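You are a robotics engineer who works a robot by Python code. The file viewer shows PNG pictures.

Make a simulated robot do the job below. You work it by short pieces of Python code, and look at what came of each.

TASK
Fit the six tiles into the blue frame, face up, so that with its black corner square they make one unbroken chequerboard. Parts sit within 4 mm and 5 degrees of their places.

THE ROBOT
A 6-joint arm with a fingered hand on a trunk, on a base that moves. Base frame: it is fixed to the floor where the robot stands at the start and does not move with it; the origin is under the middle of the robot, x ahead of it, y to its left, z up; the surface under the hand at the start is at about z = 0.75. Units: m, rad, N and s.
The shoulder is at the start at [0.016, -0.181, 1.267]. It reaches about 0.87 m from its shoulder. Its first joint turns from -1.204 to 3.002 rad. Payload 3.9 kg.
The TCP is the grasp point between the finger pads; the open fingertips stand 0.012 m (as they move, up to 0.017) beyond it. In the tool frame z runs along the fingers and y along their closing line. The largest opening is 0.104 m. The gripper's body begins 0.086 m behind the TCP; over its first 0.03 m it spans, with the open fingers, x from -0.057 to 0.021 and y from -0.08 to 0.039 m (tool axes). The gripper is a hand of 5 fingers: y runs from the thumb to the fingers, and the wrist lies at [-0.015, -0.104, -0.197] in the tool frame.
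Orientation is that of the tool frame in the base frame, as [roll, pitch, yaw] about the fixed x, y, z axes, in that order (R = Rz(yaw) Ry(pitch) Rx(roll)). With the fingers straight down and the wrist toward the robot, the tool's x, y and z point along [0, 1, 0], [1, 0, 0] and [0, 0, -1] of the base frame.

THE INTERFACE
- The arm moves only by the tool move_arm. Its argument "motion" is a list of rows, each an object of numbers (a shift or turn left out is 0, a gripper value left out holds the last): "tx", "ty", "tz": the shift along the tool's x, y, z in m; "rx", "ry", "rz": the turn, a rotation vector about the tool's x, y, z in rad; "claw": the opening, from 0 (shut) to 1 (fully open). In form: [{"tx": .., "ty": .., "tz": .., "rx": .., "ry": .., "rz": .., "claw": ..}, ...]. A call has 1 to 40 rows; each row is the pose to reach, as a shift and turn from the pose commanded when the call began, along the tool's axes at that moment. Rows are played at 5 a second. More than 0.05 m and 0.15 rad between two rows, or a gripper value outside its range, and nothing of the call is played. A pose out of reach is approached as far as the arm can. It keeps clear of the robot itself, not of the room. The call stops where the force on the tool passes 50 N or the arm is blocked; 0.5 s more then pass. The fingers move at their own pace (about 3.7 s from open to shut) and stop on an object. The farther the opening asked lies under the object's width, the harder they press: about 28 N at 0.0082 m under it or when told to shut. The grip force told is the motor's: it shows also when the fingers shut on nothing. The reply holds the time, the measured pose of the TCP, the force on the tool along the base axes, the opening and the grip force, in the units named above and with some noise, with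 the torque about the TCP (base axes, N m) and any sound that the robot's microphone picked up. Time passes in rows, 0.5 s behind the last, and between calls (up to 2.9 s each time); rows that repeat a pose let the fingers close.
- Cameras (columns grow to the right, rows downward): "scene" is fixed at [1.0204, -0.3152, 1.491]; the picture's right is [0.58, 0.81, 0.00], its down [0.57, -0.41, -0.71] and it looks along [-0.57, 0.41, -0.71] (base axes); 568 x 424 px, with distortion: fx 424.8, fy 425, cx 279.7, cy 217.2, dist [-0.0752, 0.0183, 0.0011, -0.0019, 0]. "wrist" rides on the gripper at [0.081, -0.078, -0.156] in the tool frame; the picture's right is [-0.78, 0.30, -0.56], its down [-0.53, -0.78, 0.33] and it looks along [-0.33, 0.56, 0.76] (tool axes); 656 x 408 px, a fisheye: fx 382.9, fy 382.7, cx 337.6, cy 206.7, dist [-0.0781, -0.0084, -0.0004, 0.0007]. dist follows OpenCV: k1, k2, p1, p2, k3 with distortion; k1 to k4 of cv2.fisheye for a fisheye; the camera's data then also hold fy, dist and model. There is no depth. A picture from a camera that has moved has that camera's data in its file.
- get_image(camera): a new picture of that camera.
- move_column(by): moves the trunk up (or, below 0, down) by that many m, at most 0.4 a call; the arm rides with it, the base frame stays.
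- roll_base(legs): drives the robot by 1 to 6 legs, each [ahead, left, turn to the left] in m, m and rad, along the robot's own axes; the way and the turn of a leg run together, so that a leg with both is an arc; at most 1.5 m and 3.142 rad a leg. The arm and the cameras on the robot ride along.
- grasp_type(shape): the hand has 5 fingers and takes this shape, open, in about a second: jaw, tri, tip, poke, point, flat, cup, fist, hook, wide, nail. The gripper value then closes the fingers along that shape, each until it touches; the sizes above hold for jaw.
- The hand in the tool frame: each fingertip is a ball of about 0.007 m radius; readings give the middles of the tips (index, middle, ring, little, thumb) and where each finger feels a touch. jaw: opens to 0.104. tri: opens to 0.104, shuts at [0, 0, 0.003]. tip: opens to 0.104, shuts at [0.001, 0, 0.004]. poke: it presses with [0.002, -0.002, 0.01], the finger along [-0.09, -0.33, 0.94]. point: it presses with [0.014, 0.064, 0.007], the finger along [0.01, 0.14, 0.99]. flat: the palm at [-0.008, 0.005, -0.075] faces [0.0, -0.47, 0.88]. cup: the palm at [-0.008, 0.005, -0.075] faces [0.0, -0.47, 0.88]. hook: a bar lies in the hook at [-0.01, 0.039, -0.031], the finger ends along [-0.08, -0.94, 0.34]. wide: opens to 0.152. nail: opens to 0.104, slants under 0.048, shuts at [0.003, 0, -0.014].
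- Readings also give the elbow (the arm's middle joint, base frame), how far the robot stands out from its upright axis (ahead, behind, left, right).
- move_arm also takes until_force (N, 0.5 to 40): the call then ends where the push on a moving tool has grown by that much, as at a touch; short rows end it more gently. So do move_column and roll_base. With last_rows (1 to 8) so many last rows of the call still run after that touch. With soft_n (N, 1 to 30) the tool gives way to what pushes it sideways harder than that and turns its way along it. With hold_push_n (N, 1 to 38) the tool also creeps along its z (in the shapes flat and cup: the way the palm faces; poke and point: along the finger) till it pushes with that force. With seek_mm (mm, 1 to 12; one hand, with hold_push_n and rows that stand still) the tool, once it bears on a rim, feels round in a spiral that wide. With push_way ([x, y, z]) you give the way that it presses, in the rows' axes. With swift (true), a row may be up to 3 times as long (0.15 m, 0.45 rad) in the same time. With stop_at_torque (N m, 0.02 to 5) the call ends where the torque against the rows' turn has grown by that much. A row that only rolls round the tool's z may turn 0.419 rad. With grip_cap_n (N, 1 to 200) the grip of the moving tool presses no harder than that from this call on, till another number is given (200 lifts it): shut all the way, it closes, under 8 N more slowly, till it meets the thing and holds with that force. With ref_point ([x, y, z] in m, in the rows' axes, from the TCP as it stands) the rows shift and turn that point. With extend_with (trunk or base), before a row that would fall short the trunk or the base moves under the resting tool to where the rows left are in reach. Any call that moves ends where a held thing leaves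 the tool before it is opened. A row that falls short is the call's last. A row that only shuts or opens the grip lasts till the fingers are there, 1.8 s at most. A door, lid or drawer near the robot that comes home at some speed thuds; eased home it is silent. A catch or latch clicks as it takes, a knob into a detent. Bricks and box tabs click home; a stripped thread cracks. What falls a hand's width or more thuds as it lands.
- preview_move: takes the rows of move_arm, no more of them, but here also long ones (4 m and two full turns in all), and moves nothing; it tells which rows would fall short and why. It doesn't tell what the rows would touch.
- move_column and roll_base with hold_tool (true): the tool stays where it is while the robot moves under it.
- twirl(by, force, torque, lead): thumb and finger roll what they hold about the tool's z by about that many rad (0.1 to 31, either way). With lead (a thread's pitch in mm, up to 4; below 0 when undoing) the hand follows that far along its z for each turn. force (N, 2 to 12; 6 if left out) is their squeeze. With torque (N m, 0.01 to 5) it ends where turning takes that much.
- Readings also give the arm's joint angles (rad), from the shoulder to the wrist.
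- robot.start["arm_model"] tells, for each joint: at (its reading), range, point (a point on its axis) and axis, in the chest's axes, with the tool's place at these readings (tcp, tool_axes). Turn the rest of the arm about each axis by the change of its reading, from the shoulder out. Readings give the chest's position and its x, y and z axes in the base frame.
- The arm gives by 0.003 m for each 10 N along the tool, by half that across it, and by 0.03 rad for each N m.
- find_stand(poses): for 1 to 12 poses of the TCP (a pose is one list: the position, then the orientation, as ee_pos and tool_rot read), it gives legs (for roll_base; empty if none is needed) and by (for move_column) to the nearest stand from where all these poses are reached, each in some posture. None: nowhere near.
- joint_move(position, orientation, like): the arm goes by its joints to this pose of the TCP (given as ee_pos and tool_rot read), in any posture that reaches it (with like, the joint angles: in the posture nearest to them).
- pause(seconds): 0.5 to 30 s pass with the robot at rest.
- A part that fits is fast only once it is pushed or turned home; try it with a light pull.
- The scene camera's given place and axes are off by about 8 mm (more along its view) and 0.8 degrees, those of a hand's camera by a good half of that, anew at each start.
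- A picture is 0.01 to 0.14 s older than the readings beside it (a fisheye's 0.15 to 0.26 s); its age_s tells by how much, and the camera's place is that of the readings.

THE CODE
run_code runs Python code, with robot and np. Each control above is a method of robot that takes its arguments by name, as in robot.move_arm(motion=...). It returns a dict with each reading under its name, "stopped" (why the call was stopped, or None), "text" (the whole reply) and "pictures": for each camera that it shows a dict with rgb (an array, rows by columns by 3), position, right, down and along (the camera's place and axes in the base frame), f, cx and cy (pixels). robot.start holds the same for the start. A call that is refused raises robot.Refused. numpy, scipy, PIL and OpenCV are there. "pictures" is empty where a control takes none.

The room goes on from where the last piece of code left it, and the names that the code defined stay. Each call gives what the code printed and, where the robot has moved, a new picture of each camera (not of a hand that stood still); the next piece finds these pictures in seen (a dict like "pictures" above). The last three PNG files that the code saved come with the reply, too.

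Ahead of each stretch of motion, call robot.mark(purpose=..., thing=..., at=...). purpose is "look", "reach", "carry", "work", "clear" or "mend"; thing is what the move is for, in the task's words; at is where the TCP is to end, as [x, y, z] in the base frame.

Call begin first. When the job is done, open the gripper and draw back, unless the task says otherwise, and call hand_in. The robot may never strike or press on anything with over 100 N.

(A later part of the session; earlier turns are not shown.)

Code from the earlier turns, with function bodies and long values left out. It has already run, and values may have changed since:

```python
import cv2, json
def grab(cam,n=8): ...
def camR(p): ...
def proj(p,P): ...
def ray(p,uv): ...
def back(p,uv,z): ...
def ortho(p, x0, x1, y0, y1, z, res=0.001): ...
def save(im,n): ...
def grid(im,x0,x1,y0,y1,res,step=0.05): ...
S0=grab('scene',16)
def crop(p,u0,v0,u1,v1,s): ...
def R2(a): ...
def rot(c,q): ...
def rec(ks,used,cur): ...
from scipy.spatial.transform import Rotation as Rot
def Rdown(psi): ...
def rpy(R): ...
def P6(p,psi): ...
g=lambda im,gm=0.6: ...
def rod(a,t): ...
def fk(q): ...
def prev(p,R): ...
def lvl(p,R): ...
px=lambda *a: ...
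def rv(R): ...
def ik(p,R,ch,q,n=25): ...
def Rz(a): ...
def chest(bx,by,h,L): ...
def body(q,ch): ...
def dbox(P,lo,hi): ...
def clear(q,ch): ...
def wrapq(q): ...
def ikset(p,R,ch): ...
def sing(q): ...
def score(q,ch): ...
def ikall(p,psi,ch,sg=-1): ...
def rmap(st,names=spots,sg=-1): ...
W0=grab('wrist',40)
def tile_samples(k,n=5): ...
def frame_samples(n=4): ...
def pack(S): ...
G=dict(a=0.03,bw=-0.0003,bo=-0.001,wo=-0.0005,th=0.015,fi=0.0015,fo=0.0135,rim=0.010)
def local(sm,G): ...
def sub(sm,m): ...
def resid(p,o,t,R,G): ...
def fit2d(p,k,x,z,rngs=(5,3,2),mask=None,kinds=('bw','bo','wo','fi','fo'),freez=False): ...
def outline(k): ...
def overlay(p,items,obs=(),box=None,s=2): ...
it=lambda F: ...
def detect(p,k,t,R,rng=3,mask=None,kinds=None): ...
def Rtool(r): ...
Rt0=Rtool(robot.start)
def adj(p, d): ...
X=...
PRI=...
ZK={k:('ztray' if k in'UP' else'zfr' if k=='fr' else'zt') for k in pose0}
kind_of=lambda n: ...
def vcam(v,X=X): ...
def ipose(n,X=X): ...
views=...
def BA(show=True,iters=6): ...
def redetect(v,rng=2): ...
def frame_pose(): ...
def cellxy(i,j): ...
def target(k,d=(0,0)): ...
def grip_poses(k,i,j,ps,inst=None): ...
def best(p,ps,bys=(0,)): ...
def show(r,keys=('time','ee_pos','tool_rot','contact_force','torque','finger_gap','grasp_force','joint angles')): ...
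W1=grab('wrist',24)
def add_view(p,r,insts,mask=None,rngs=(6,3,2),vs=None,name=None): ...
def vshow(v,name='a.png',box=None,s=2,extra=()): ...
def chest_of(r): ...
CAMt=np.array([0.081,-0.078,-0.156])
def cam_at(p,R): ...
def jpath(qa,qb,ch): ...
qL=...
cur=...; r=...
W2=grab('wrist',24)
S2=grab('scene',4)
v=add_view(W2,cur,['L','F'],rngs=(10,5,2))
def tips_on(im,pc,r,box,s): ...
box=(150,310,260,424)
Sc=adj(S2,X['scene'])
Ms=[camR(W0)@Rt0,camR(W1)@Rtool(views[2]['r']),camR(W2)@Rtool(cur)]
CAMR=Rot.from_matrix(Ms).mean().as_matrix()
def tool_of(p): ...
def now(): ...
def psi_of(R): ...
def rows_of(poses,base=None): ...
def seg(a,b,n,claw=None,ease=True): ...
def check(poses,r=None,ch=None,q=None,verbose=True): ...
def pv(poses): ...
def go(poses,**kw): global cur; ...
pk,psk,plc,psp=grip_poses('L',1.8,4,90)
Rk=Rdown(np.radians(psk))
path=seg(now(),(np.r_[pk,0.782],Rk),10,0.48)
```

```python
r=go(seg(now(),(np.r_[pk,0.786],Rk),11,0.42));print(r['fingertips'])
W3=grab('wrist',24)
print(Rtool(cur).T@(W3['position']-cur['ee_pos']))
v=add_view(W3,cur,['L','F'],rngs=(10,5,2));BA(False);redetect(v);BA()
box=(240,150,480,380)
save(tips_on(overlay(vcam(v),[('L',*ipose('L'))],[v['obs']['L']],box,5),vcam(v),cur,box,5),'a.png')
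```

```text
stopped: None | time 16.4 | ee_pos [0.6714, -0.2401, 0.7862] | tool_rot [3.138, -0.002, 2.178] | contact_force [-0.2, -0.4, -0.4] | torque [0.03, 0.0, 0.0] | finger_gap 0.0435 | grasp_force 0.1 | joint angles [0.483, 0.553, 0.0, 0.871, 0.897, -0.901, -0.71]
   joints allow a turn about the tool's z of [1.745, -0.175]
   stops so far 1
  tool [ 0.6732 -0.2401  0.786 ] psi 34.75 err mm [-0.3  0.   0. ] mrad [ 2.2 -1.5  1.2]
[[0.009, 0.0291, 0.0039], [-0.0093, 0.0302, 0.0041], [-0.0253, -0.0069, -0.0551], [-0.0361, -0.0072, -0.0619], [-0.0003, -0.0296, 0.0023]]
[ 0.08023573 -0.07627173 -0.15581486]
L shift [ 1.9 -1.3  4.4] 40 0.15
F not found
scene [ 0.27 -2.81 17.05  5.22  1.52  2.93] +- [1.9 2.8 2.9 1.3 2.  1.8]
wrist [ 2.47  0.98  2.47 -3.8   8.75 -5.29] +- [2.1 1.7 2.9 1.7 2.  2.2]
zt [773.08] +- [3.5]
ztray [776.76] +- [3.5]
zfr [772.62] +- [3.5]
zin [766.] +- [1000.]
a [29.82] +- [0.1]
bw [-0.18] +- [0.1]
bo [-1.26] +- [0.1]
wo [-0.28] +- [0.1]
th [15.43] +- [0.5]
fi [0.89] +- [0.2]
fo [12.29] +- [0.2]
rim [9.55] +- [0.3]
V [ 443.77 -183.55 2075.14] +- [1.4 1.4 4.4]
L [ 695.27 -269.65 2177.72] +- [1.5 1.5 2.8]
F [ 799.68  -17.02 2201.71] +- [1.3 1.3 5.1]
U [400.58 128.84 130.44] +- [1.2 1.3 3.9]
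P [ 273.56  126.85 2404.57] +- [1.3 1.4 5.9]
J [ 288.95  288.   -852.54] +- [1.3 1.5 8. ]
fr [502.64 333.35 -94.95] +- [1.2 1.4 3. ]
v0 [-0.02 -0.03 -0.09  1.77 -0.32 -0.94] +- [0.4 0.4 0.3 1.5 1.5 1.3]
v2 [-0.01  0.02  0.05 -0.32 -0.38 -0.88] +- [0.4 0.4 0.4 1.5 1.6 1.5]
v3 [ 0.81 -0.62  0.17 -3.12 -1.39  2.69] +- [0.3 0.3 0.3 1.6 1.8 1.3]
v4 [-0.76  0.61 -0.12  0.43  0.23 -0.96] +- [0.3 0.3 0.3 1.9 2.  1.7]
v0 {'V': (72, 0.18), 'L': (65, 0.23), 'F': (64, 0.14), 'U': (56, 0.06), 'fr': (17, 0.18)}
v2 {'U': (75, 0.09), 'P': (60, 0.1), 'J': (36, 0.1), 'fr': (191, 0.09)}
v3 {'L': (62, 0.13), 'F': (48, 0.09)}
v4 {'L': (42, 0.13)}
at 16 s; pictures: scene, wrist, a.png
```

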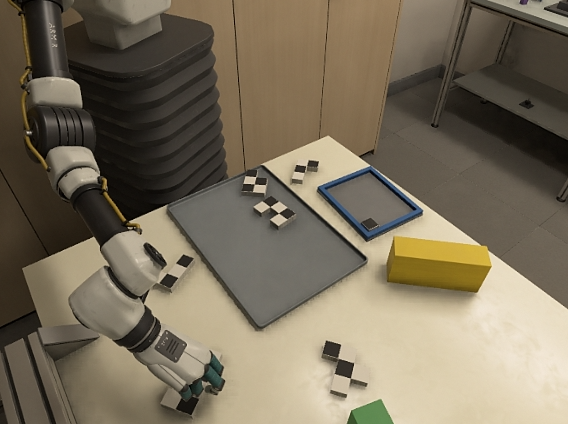

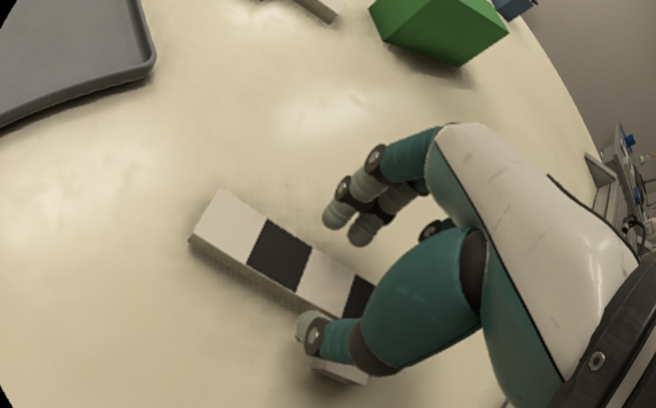

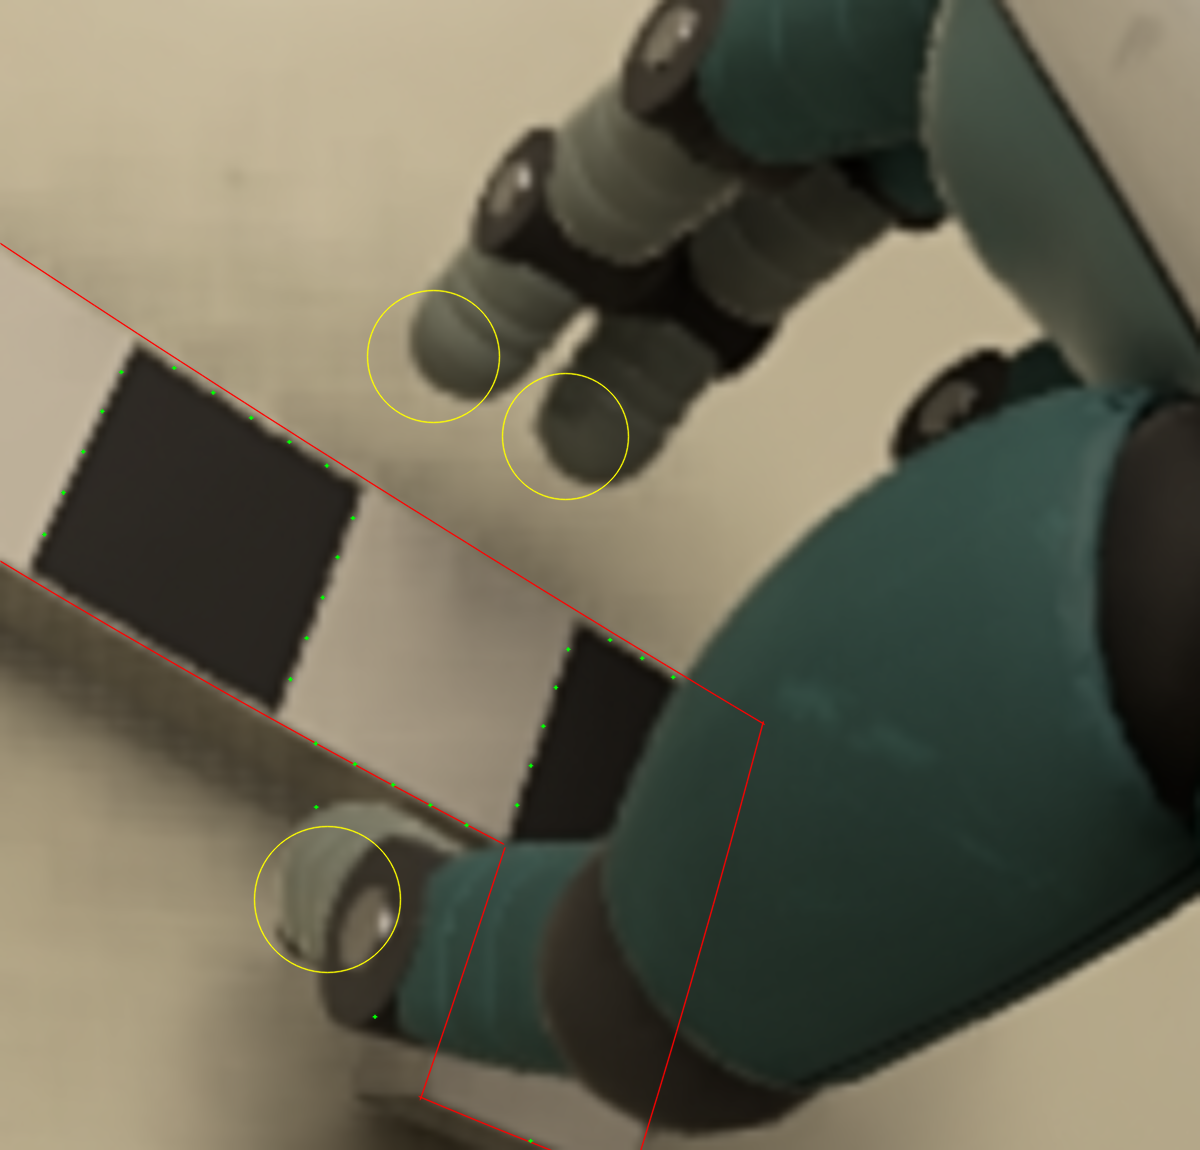

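```python
def fuse(p,r):
    a,Ra=tool_of(p);t=(a+np.array(r['ee_pos']))/2;R=Rot.from_matrix([Ra,Rtool(r)]).mean().as_matrix()
    q=dict(p);q['raw']=(a,Ra);q['position']=t+R@CAMt;q['right'],q['down'],q['along']=CAMR@R.T;return q
views[1]['r']=robot.start
for v in views[1:]:
    if 'raw' not in v['p']:
        a,Ra=tool_of(v['p']);print(v['id'],((a-v['r']['ee_pos'])*1000).round(1),(Rot.from_matrix(Ra@Rtool(v['r']).T).as_rotvec()*1000).round(1))
print(tool_of(seen['wrist'])[0],tool_of(cur['pictures']['wrist'])[0] if cur['pictures'] else None,now()[0])
CT=cam_at(np.zeros(3),np.eye(3))
TIPS=[((0.009,0.0291,0.0039),(334.4,217.2)),((-0.0093,0.0302,0.0041),(359.4,234.6)),((0.0089,0.0578,0.0025),(350.6,173.9)),((-0.009,0.0587,0.0037),(373.6,191.4))]
def tipres(): return (proj(adj(CT,X['wrist']),[t[0] for t in TIPS])-[t[1] for t in TIPS]).ravel()/1.5
print(tipres()*1.5,(proj(CT,[t[0] for t in TIPS])-[t[1] for t in TIPS]).ravel())
```

```text
v0 [-0.3  1.7 -0.3] [-0.5  1.8  0.3]
v2 [-0.5  1.6 -0.6] [-1.1 -1.3  1.9]
v3 [ 0.8  1.5 -1.2] [ 2.2  0.3 -2.3]
v4 [ 1.8  0.  -0.2] [-1.5  0.3 -0.8]
[ 0.673192   -0.24005384  0.78601771] None [ 0.673192   -0.24005384  0.78601771]
[-7.65046055  2.14668796 -6.23148718  0.74167101 -6.71233487  4.72915421 -7.24885422  3.95692373] [ 0.46999801  5.29893672  1.47615437  3.48785796  0.67245195  8.1323937  -0.18196692  6.99795533]
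at 16 s; pictures: none, as the robot has not moved
```

```python
VS=np.array([.0006]*3+[.0012]*3)
for v in views[1:]:
    if 'raw' not in v['p']: v['p']=fuse(v['p'],v['r']);PRI[v['id']]=(np.zeros(6),VS)
def BA(show=True,iters=5):
    names=list(X);ix={};c=0
    for n in names: ix[n]=np.arange(c,c+len(X[n]));c+=len(X[n])
    GN=list(G)
    for itn in range(iters):
        Hh=np.eye(c)*1.0;b=np.zeros(c);stats=[]
        for n,(m,s) in PRI.items(): Hh[ix[n],ix[n]]+=1/s**2;b[ix[n]]+=(X[n]-m)/s**2
        for fn,ns in EXTRA:
            r0=np.atleast_1d(fn());J=[];cols=[]
            for n in ns:
                for j in range(len(X[n])): X[n][j]+=1e-6;J.append(np.atleast_1d(fn())-r0);X[n][j]-=1e-6;cols.append(ix[n][j])
            J=np.array(J).T/1e-6;Hh[np.ix_(cols,cols)]+=J.T@J;b[cols]+=J.T@r0
        for v in views:
            cams=[v['cam']]+([v['id']] if v.get('id') in X else[]);p0=vcam(v);pert=[]
            for n in cams:
                for j in range(6):
                    X[n][j]+=1e-6;pert.append((ix[n][j],vcam(v)));X[n][j]-=1e-6
            st={}
            for k,o in v['obs'].items():
                if len(o['uv'])<3: continue
                g0={n:X[n][0] for n in GN};r0=resid(p0,o,*ipose(k),g0);cols=[];J=[]
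                for i,pp in pert: cols.append(i);J.append(resid(pp,o,*ipose(k),g0)-r0)
                for n in [k,ZK[k]]+GN:
                    for j in range(len(X[n])):
                        X[n][j]+=1e-6;cols.append(ix[n][j]);J.append(resid(p0,o,*ipose(k),{m:X[m][0] for m in GN})-r0);X[n][j]-=1e-6
                J=np.array(J).T/1e-6;w=1/(1+(r0/0.5)**2)/0.6**2*np.where(o['kind']=='bot',0.1,1)
                Hh[np.ix_(cols,cols)]+=J.T@(J*w[:,None]);b[cols]+=J.T@(w*r0);st[k]=(len(r0),round(float(np.median(np.abs(r0))),2))
            stats.append(st)
        d=-np.linalg.solve(Hh,b)
        for n in names:X[n]+=d[ix[n]]
    for n in GN:G[n]=X[n][0]
    sd=np.sqrt(np.diag(np.linalg.inv(Hh)))
    if show:
        for n in (names if show is True else show): print(n,(X[n]*1000).round(2),'+-',(sd[ix[n]]*1000).round(1))
        for v,s in list(zip(views,stats))[-2:]:print(v.get('id'),s)
EXTRA=[(tipres,['wrist'])]
BA()
```

```text
scene [-0.7   0.59 21.56  5.21  2.    2.67] +- [1.8 2.1 1.6 1.3 2.  1.8]
wrist [-0.69  2.48  6.61 -4.56  6.88 -5.29] +- [0.6 0.5 2.  1.6 1.8 2.1]
zt [767.74] +- [1.7]
ztray [771.48] +- [1.8]
zfr [767.37] +- [1.8]
zin [766.] +- [1000.]
a [29.82] +- [0.1]
bw [-0.18] +- [0.1]
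bo [-1.26] +- [0.1]
wo [-0.27] +- [0.1]
th [15.4] +- [0.5]
fi [0.86] +- [0.2]
fo [12.29] +- [0.2]
rim [9.52] +- [0.3]
V [ 443.21 -183.63 2075.22] +- [1.4 0.7 4.5]
L [ 694.42 -269.62 2177.71] +- [1.5 0.6 2.9]
F [ 798.77  -17.1  2200.81] +- [1.4 0.8 5.1]
U [399.98 128.68 130.39] +- [1.2 0.9 3.9]
P [ 272.91  126.75 2404.27] +- [1.3 1.1 5.9]
J [ 288.34  288.03 -853.25] +- [1.4 1.3 8. ]
fr [501.92 333.2  -95.63] +- [1.3 1.2 3. ]
v0 [-0.43  0.03 -0.08  0.91 -0.09 -0.67] +- [0.5 0.5 0.4 1.  1.  0.9]
v2 [ 0.06 -0.05 -0.01 -0.54 -0.55 -0.11] +- [0.5 0.5 0.5 1.  1.1 1. ]
v3 [ 0.92 -0.3  -0.09 -0.97 -0.2   1.22] +- [0.4 0.4 0.4 1.1 1.2 0.9]
v4 [-0.51  0.29  0.23  0.16  0.08 -0.49] +- [0.4 0.4 0.5 1.2 1.2 1.1]
v3 {'L': (62, 0.12), 'F': (48, 0.1)}
v4 {'L': (42, 0.11)}
at 16 s; pictures: none, as the robot has not moved
```

```python
def now():
    q=fuse(robot.get_image(camera='wrist')['pictures']['wrist'],cur);return tool_of(q)
def shot(n=24): return fuse(grab('wrist',n),cur)
def show(r,keys=('time','ee_pos','contact_force','torque','finger_gap','grasp_force','joint angles')):
    print('stopped:',r['stopped'],'|',' | '.join('%s %s'%(k,r[k]) for k in keys if k in r))
    for k in r:
        if k not in robot.start and k!='stops so far': print('  ',k,r[k])
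pk,psk,plc,psp=grip_poses('L',1.8,4,90);Rk=Rdown(np.radians(psk))
path=[(np.r_[pk,z],Rk) for z in [0.782,0.777,0.772,0.769,0.767]+list(np.arange(0.766,0.7555,-0.001))]
r=go(path,until_force=2.5);print(r['fingertips'])
W4=shot();v=add_view(W4,cur,['L'],rngs=(6,3,2));BA(False);redetect(v);BA(['wrist','zt','th','a','L',v['id']])
save(tips_on(overlay(vcam(v),[('L',*ipose('L'))],[v['obs']['L']],box,5),vcam(v),cur,box,5),'a.png')
```

```text
stopped: stopped in row 13: the force on the tool changed by as much as was asked; the commanded pose now lies on the row's line, as far along as the tool got | time 19.4 | ee_pos [0.6758, -0.2402, 0.7623] | contact_force [0.8, -0.9, 0.3] | torque [0.03, 0.02, 0.0] | finger_gap 0.0442 | grasp_force 0.0 | joint angles [0.593, 0.524, 0.0, 0.637, 0.937, -0.831, -0.867]
   touch [None, None, None, None, [0.0043, -0.0342, 0.012]]
   joints allow a turn about the tool's z of [1.571, 0.0]
   the trunk leant on something, up to 5 N 
   stopped in row 13 the force on the tool changed by as much as was asked; the commanded pose now lies on the row's line, as far along as the tool got
  tool [ 0.675  -0.2399  0.7618] psi 34.71 err mm [1.  0.3 5.8] mrad [ 2.7 -0.3 -1.1]
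[[0.009, 0.0291, 0.0039], [-0.0093, 0.0302, 0.0041], [-0.0253, -0.0069, -0.0551], [-0.0361, -0.0072, -0.0619], [-0.0003, -0.0296, 0.0023]]
L shift [ 0.7  0.2 -2.5] 38 0.23
wrist [-0.77  2.55  6.38 -4.18  7.18 -5.49] +- [0.6 0.5 2.  1.5 1.7 2.1]
zt [767.9] +- [1.7]
th [15.41] +- [0.5]
a [29.83] +- [0.1]
L [ 694.5  -269.57 2177.5 ] +- [1.5 0.6 2.7]
v5 [-0.49 -0.18 -0.06 -0.06 -0.16  0.27] +- [0.4 0.3 0.4 1.2 1.2 1.1]
v4 {'L': (42, 0.1)}
v5 {'L': (38, 0.18)}
at 19 s; pictures: scene, wrist, a.png
```

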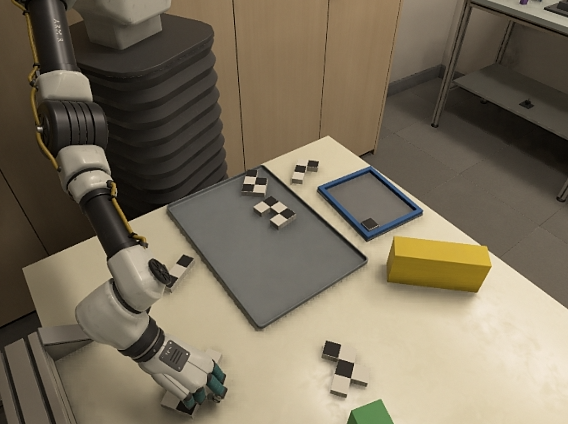

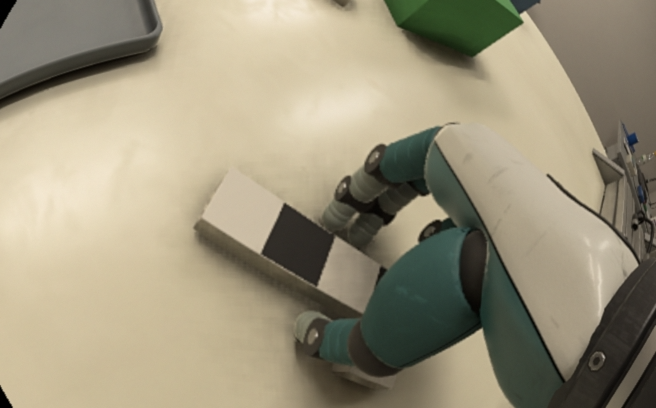

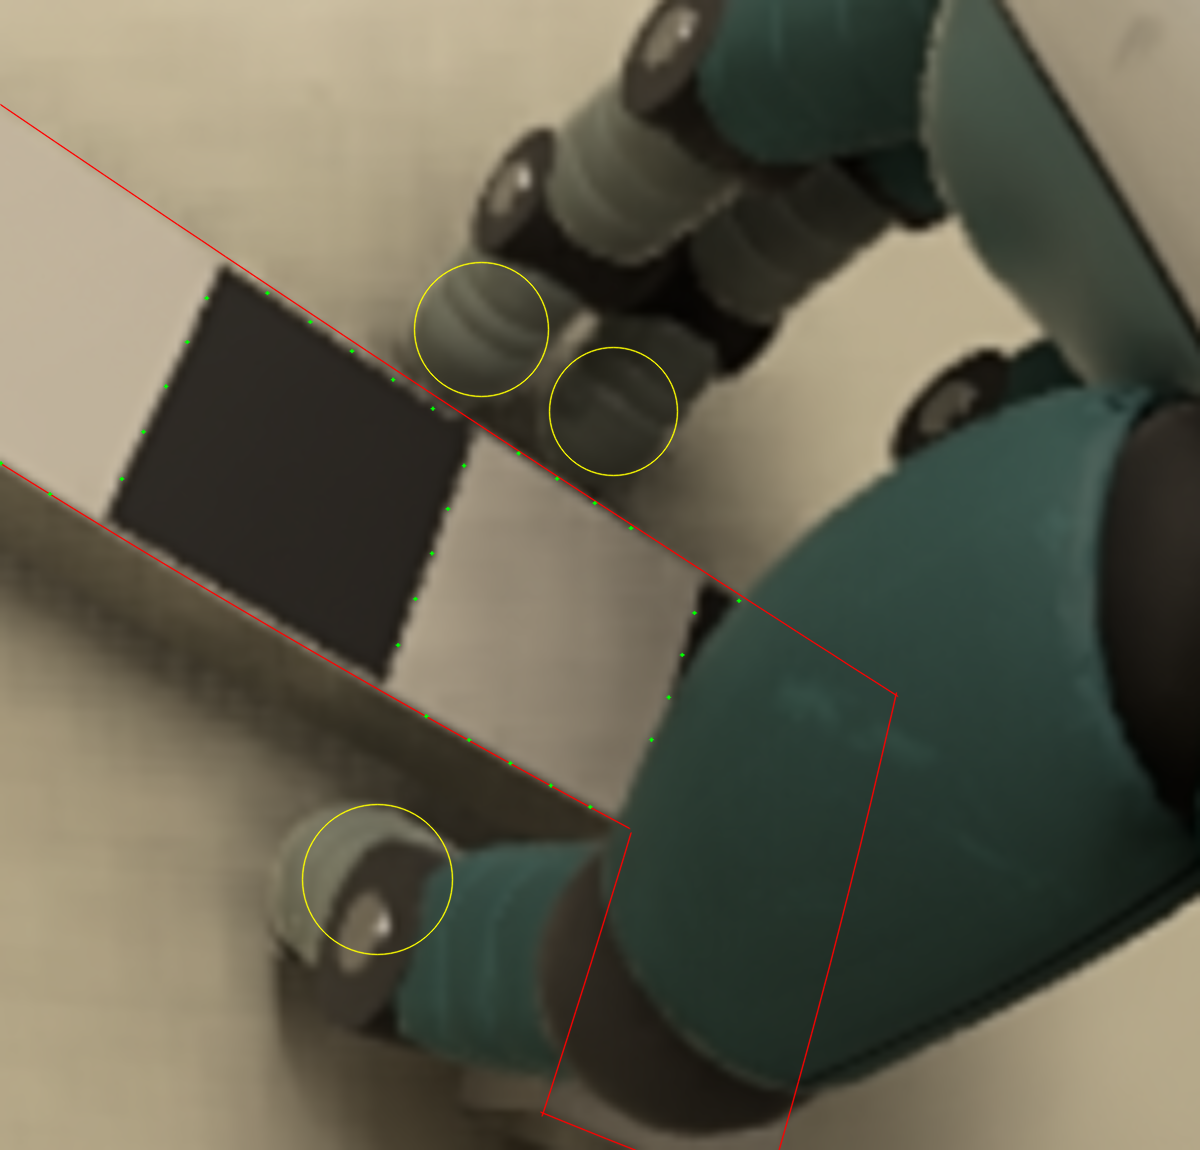

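```python
print(cur['text'])
for v in views[1:]: print(v['id'],v['r']['chest position'],v['r']['chest axes'][0],v['r']['trunk travel left (down, up)'],v['r']['stands out'],v['r']['robot x, y, heading'])
EXTRA.append((lambda:(X['zt'][0]-X['th'][0]-0.750)/0.0005,['zt','th']))
BA()
save(g(crop(grab('scene',4),0,0,300,280,4.2),0.5),'a.png')
```

```text
time: 19.4
ee_pos: [0.6758, -0.2402, 0.7623]
tool_rot: [3.139, -0.002, 2.176]
contact_force: [0.8, -0.9, 0.3]
torque: [0.03, 0.02, 0.0]
finger_gap: 0.0442
grasp_force: 0.0
shape: tri
fingertips: [[0.009, 0.0291, 0.0039], [-0.0093, 0.0302, 0.0041], [-0.0253, -0.0069, -0.0551], [-0.0361, -0.0072, -0.0619], [-0.0003, -0.0296, 0.0023]]
touch: [-, -, -, -, [0.0043, -0.0342, 0.012]]
joint angles: [0.593, 0.524, 0.0, 0.637, 0.937, -0.831, -0.867]
elbow: [0.3151, -0.2391, 1.0915]
joints allow a turn about the tool's z of: [1.571, 0.0]
the trunk leant on something, up to 5 N
trunk travel left (down, up): [-0.416, 0.041]
robot x, y, heading: [0.0011, 0.0016, 0.411]
stands out: [0.589, 0.308, 0.284, 0.578]
chest position: [-0.0225, -0.0158, 1.3139]
chest axes: [[0.916, 0.4011, -0.0062], [-0.4011, 0.916, 0.0034], [0.007, -0.0006, 1.0]]
stops so far: 1
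stopped in row 13: the force on the tool changed by as much as was asked; the commanded pose now lies on the row's line, as far along as the tool got
v0 [-0.0246, -0.0025, 1.2669] [0.9998, 0.0001, -0.0218] [-0.371, 0.087] [0.485, 0.284, 0.284, 0.379] [0.0003, 0.0017, -0.005]
v2 [-0.0238, -0.0137, 1.3125] [0.916, 0.4011, -0.006] [-0.416, 0.041] [0.485, 0.308, 0.284, 0.376] [0.0011, 0.0016, 0.411]
v3 [-0.0224, -0.016, 1.3139] [0.916, 0.4011, -0.0061] [-0.416, 0.041] [0.604, 0.308, 0.284, 0.574] [0.0011, 0.0016, 0.411]
v4 [-0.0224, -0.016, 1.3139] [0.916, 0.4011, -0.0061] [-0.416, 0.041] [0.586, 0.308, 0.284, 0.576] [0.0011, 0.0016, 0.411]
v5 [-0.0225, -0.0158, 1.3139] [0.916, 0.4011, -0.0062] [-0.416, 0.041] [0.589, 0.308, 0.284, 0.578] [0.0011, 0.0016, 0.411]
scene [ 0.86  2.24 21.32  4.9   0.93  1.45] +- [1.6 1.6 1.5 1.3 1.9 1.6]
wrist [-0.55  2.77  8.69 -3.46  6.07 -6.34] +- [0.5 0.5 1.1 1.5 1.5 2. ]
zt [765.8] +- [0.6]
ztray [769.55] +- [0.7]
zfr [765.44] +- [0.8]
zin [766.] +- [1000.]
a [29.86] +- [0.1]
bw [-0.15] +- [0.]
bo [-1.24] +- [0.1]
wo [-0.31] +- [0.1]
th [15.62] +- [0.5]
fi [0.84] +- [0.2]
fo [12.28] +- [0.2]
rim [9.53] +- [0.3]
V [ 444.65 -184.   2077.08] +- [0.9 0.7 4.3]
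L [ 696.19 -269.68 2178.69] +- [0.9 0.5 2.6]
F [ 800.3   -16.68 2202.53] +- [0.9 0.7 5.1]
U [400.88 128.53 132.15] +- [1.  0.9 3.8]
P [ 273.73  126.38 2406.15] +- [1.1 1.1 5.8]
J [ 288.89  287.86 -851.86] +- [1.3 1.3 7.9]
fr [502.59 333.44 -93.89] +- [1.2 1.1 2.8]
v0 [-0.26  0.29 -0.07  1.08 -0.15 -0.61] +- [0.5 0.5 0.4 1.  1.  0.9]
v2 [-0.11 -0.03  0.01 -0.54 -0.41 -0.06] +- [0.5 0.5 0.5 1.  1.1 1. ]
v3 [ 1.18 -0.32 -0.11 -1.09 -0.22  1.08] +- [0.4 0.4 0.4 1.1 1.2 0.9]
v4 [-0.27  0.29  0.16  0.2   0.11 -0.59] +- [0.4 0.3 0.4 1.2 1.2 1.1]
v5 [-0.52 -0.26 -0.17 -0.06 -0.15  0.28] +- [0.4 0.3 0.4 1.2 1.2 1.1]
v4 {'L': (42, 0.1)}
v5 {'L': (38, 0.19)}
at 19 s; pictures: a.png
```

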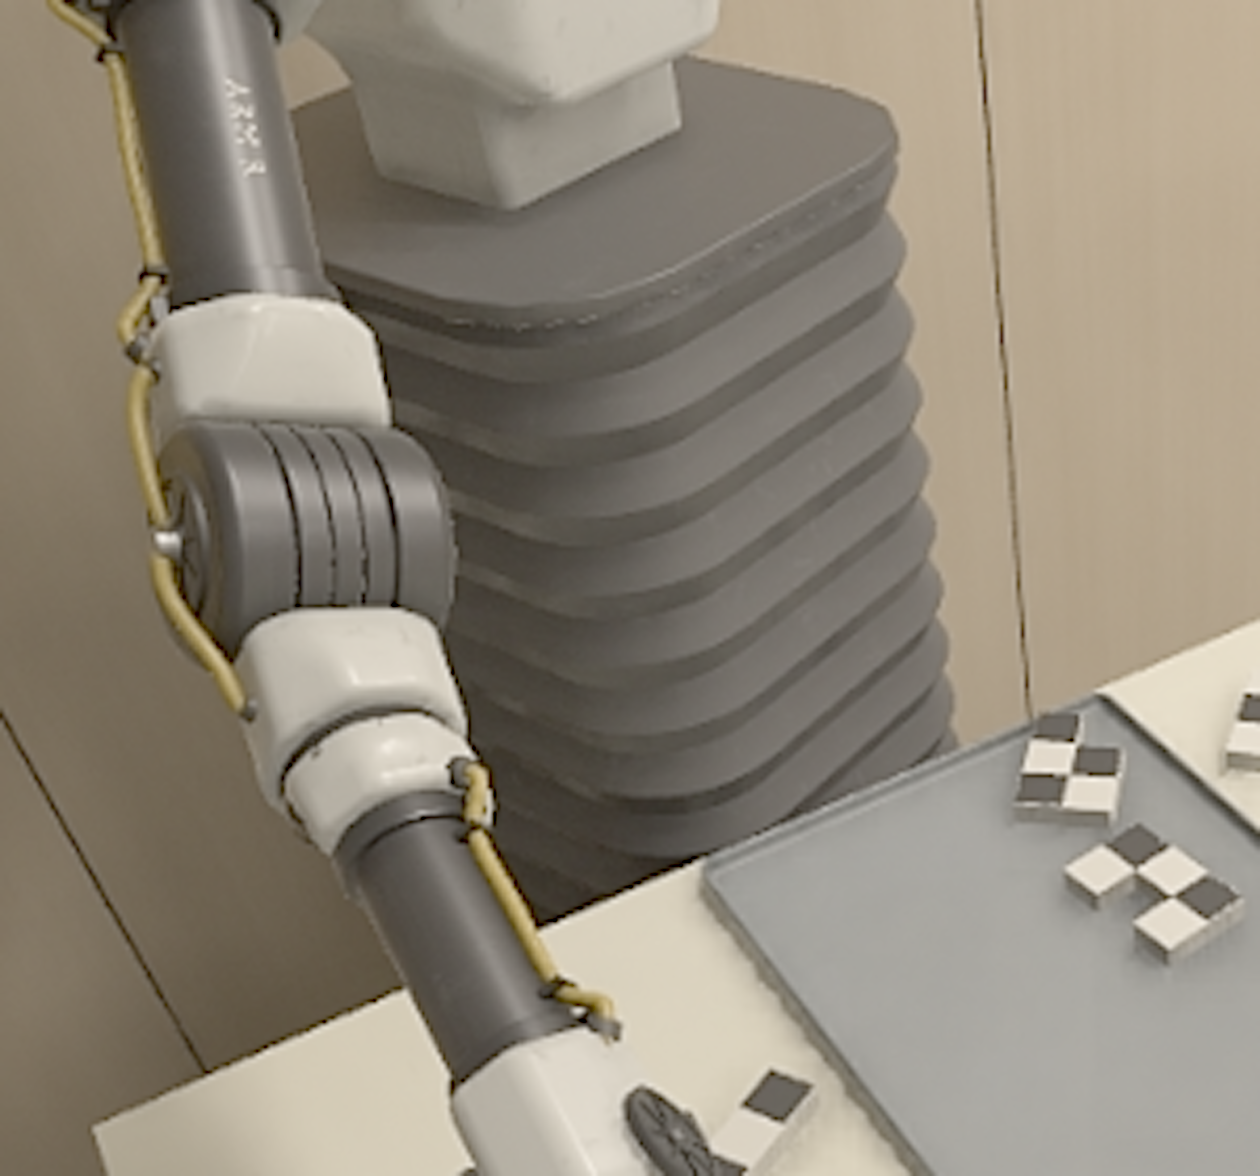

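```python
p,R=tool_of(views[-1]['p']);p=p+X['v5'][:3]
pk,psk,plc,psp=grip_poses('L',1.8,4,90);Rk=Rdown(np.radians(psk));print(p,pk)
tgt=np.r_[pk-X['v5'][:2],now()[0][2]+0.0038]
r=go([(tgt,Rk,0.42),(tgt,Rk,0.34),(tgt,Rk,0.0),(tgt,Rk,0.0),(tgt,Rk,0.0)],grip_cap_n=12);print(r['fingertips'])
W5=shot();pc=adj(W5,X['wrist'])
x,o,e=fit2d(pc,'L',X['L'],X['zt'][0],(6,3,2),freez=True);print(x,e)
save(tips_on(overlay(pc,[('L',np.r_[x[:2],x[3]],Rz(x[2]))],[o],box,5),pc,cur,box,5),'a.png')
```

```text
[ 0.67452579 -0.24018084  0.76167651] [ 0.67572111 -0.24026765]
stopped: None | time 21.8 | ee_pos [0.6761, -0.2406, 0.7668] | contact_force [-0.4, 0.1, -0.2] | torque [-0.03, 0.01, -0.03] | finger_gap 0.0224 | grasp_force 11.7 | joint angles [0.59, 0.524, 0.0, 0.658, 0.918, -0.845, -0.845]
   mean force [0.09, 0.0, 0.06]
   touch [[0.0084, 0.0124, 0.0045], [-0.0087, 0.0118, 0.0039], None, None, [-0.0003, -0.0168, 0.003]]
   joints allow a turn about the tool's z of [1.571, 0.0]
   the trunk leant on something, up to 4 N 
  tool [ 0.6763 -0.24    0.7662] psi 34.82 err mm [ 0.1 -0.   0.6] mrad [-2.8  4.8 -0.2]
[[0.0089, 0.0168, 0.0041], [-0.0092, 0.017, 0.0039], [-0.0249, -0.0071, -0.0625], [-0.0366, -0.0069, -0.0681], [0.0001, -0.0217, 0.0035]]
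[ 0.69483481 -0.27103777  2.154023    0.76640536] 0.13782204553666277
at 22 s; pictures: scene, wrist, a.png
```

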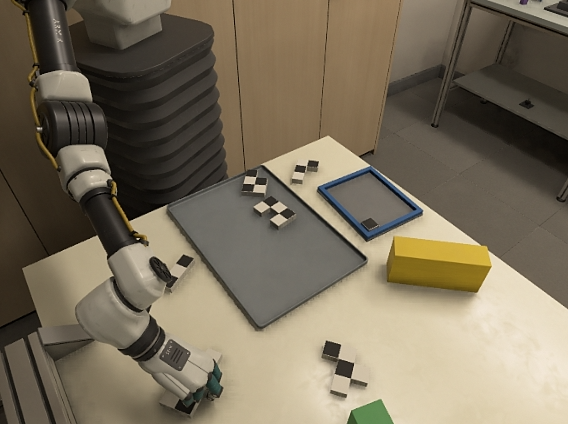

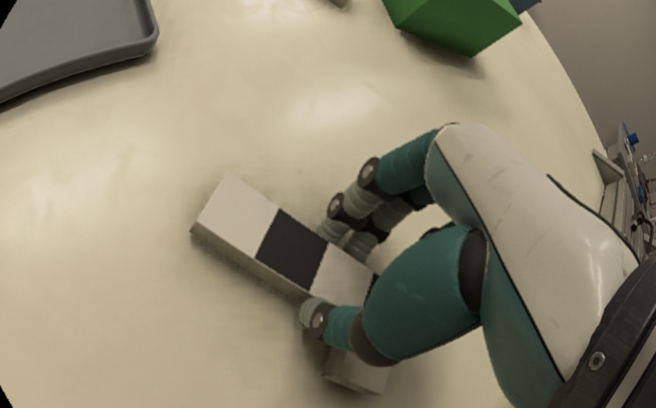

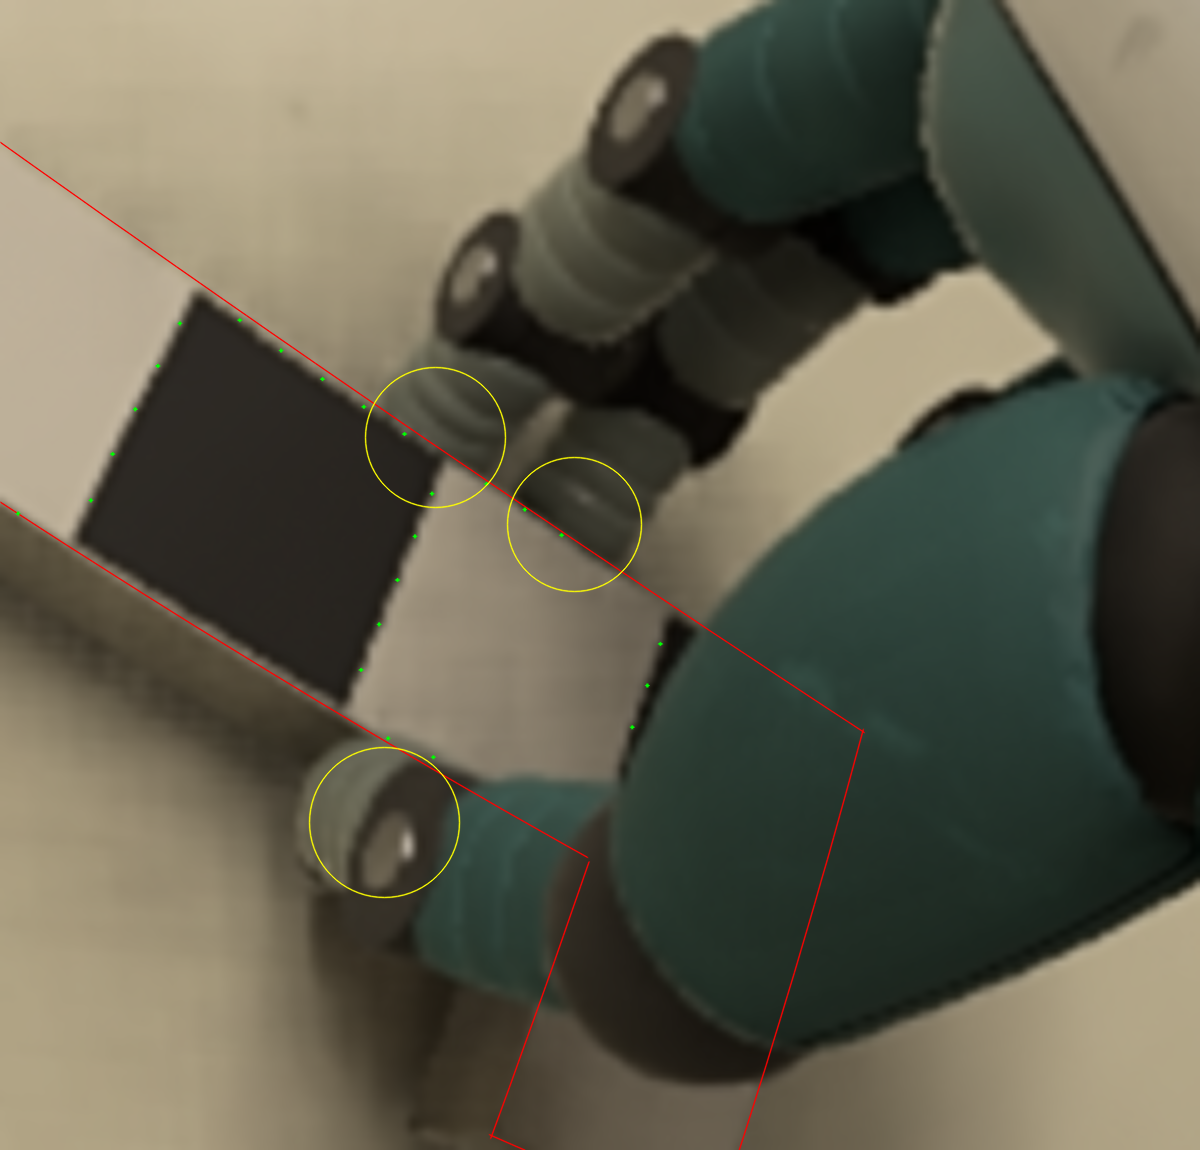

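```python
Sc=adj(S0,X['scene']);print('cupboard',back(Sc,[[310+512/8-.44,50+835/8-.44]],0),'edge',back(Sc,[[22.5,268],[328,135.5]],0.75))
def spline(keys,n):
    # smooth path through key poses, eased at both ends
    from scipy.interpolate import PchipInterpolator
    P=np.array([k[0] for k in keys]);R0=keys[0][1];W=[np.zeros(3)]
    for a,b in zip(keys[:-1],keys[1:]): W.append(W[-1]+Rot.from_matrix(b[1]@a[1].T).as_rotvec())
    W=np.array(W);d=np.r_[0,np.cumsum((np.linalg.norm(np.diff(P,axis=0),axis=1)+0.25*np.linalg.norm(np.diff(W,axis=0),axis=1))**0.8)];d/=d[-1]
    fP=PchipInterpolator(d,P);fY=PchipInterpolator(d,W[:,2])
    tilt=np.array([Rot.from_matrix(k[1]@(Rz(w[2])@R0).T).as_rotvec() for k,w in zip(keys,W)]);fT=PchipInterpolator(d,tilt);out=[]
    for i in range(1,n+1):
        s=i/n;s=(1-np.cos(np.pi*s))/2*0.4+0.6*s;j=min(len(keys)-1,int(np.searchsorted(d,s-1e-9)))
        out.append((fP(s),Rot.from_rotvec(fT(s)).as_matrix()@Rz(float(fY(s)))@R0,keys[j][2] if len(keys[j])>2 else None))
    return out
HP=1.47;BP=np.array([-0.022,0.0])
def carry_pose(pt,psi,base_to,h_to):
    b=np.array(cur['robot x, y, heading']);dh=b[2]-h_to
    return np.r_[b[:2]+R2(dh)@(np.array(pt[:2])-base_to),pt[2]],Rdown(np.radians(psi)+dh)
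cp_=carry_pose(np.r_[plc,0.875],psp,BP,HP);print(cp_[0],psi_of(cp_[1]))
p,R=now()
path=spline([(p,R),(p+[0,0,0.025],R),cp_],12);check(path)
robot.mark(purpose='carry',thing='long L tile',at=[float(plc[0]),float(plc[1]),0.777])
r=go(path)
W6=shot()
```

```text
cupboard [[-0.30678548  1.3186504   0.        ]] edge [[ 0.2119597  -0.43308035  0.75      ]
 [ 0.21522275  0.44569581  0.75      ]]
[ 0.59481961 -0.24913283  0.875     ] 23.94410214554396
model ok/table/self/limit/sing/-step [ 1.     0.113  0.1    0.668  0.044 -0.109] end q [-0.04  0.8   0.    1.67  0.75 -0.95  0.08]
stopped: None | time 25.4 | ee_pos [0.5924, -0.2496, 0.8781] | contact_force [-0.9, -0.7, -1.1] | torque [0.01, 0.0, 0.01] | finger_gap 0.0229 | grasp_force 12.0 | joint angles [-0.054, 0.815, 0.0, 1.695, 0.749, -0.951, 0.099]
   touch [[0.0091, 0.0126, 0.004], [-0.0094, 0.0124, 0.0052], None, None, [-0.0006, -0.0162, 0.0033]]
   joints allow a turn about the tool's z of [2.967, -1.571]
   the trunk leant on something, up to 6 N 
  tool [ 0.5918 -0.2489  0.8774] psi 24.18 err mm [-3.   0.3  2.4] mrad [ 1.  -1.1  4. ]
at 25 s; pictures: scene, wrist
```

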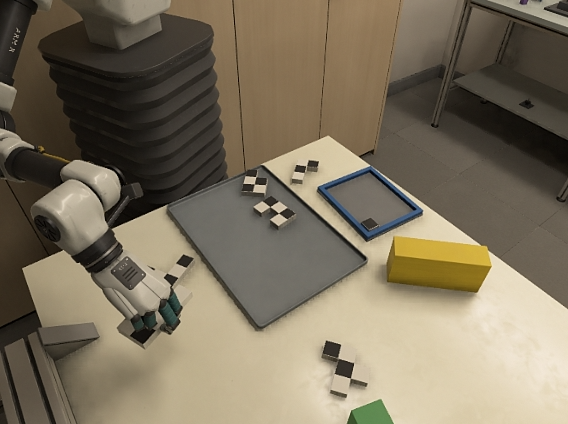

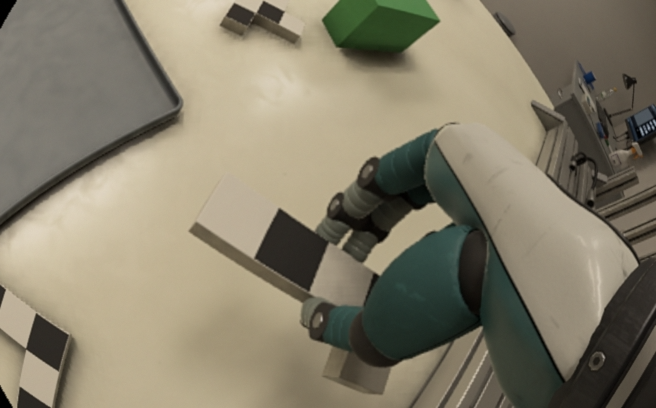

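```python
S3=adj(grab('scene',4),X['scene'])
def ortho_rot(p,c,a,hx,hy,z,res):
    xs=np.arange(hx,-hx,-res);ys=np.arange(hy,-hy,-res);A,Bq=np.meshgrid(xs,ys,indexing='ij')
    P=np.stack([A,Bq],-1)@R2(a).T+c;uv=proj(p,np.concatenate([P,np.full_like(P[...,:1],z)],-1)).astype(np.float32)
    return cv2.remap(p['rgb'].astype(np.float32),uv[...,0],uv[...,1],cv2.INTER_CUBIC)
save(grid(g(ortho_rot(S3,np.array([0.001,0]),0.413,0.25,0.25,1.085,0.0005),0.5),-0.25,0.25,-0.25,0.25,0.0005),'a.png')
print(cur['chest position'],cur['chest axes'])
```

```text
[-0.0243, -0.0156, 1.3138] [[0.916, 0.4011, -0.0056], [-0.4011, 0.916, 0.0038], [0.0066, -0.0012, 1.0]]
at 25 s; pictures: a.png
```

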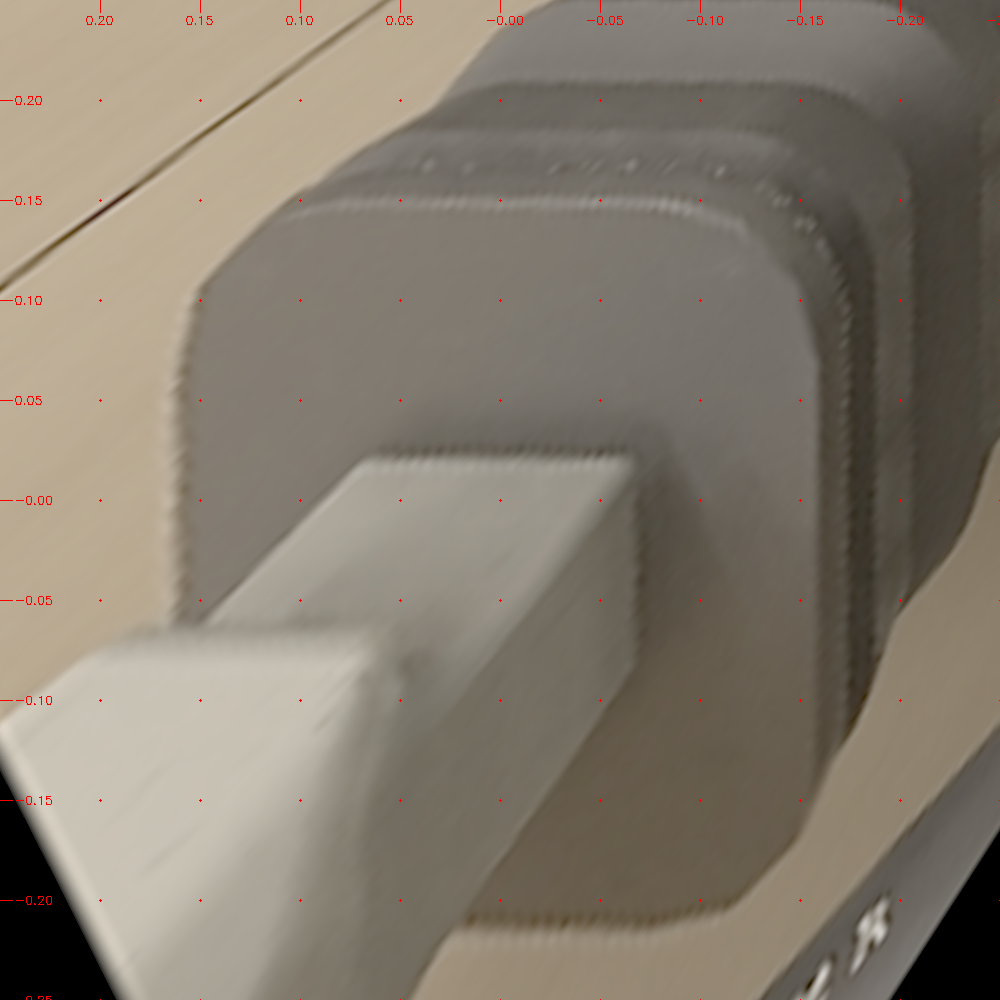

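```python
v=add_view(W6,cur,['V','F'],rngs=(8,4,2))
d=R2(0.414).T@np.array([-0.0225,0])
r=robot.roll_base(legs=[[float(d[0]),float(d[1]),0],[0,0,1.058]]);cur=r;print(r['text'])
```

```text
V shift [ 0.4 -0.6 -3.2] 21 0.12
F shift [ 1.1 -0.1  5. ] 24 0.04
time: 28.9
ee_pos: [0.485, 0.3937, 0.8789]
tool_rot: [3.141, 0.0, 3.052]
contact_force: [-0.6, -0.5, -1.0]
torque: [0.03, 0.02, 0.04]
finger_gap: 0.0229
grasp_force: 11.9
shape: tri
fingertips: [[0.0089, 0.0168, 0.0041], [-0.0092, 0.017, 0.0039], [-0.0252, -0.0041, -0.0658], [-0.0365, -0.0048, -0.0702], [0.0001, -0.0217, 0.0035]]
touch: [[0.0092, 0.0121, 0.0048], [-0.0095, 0.0118, 0.0036], -, -, [0.0005, -0.0172, 0.0037]]
joint angles: [-0.054, 0.815, 0.0, 1.695, 0.749, -0.951, 0.099]
elbow: [0.4007, -0.0126, 1.0858]
trunk travel left (down, up): [-0.416, 0.041]
robot x, y, heading: [-0.0235, 0.0024, 1.472]
stands out: [0.498, 0.316, 0.284, 0.528]
chest position: [-0.0195, -0.0283, 1.3128]
chest axes: [[0.098, 0.9952, -0.0055], [-0.9952, 0.098, 0.0038], [0.0043, 0.0051, 1.0]]
stops so far: 1
at 29 s; pictures: scene, wrist
```

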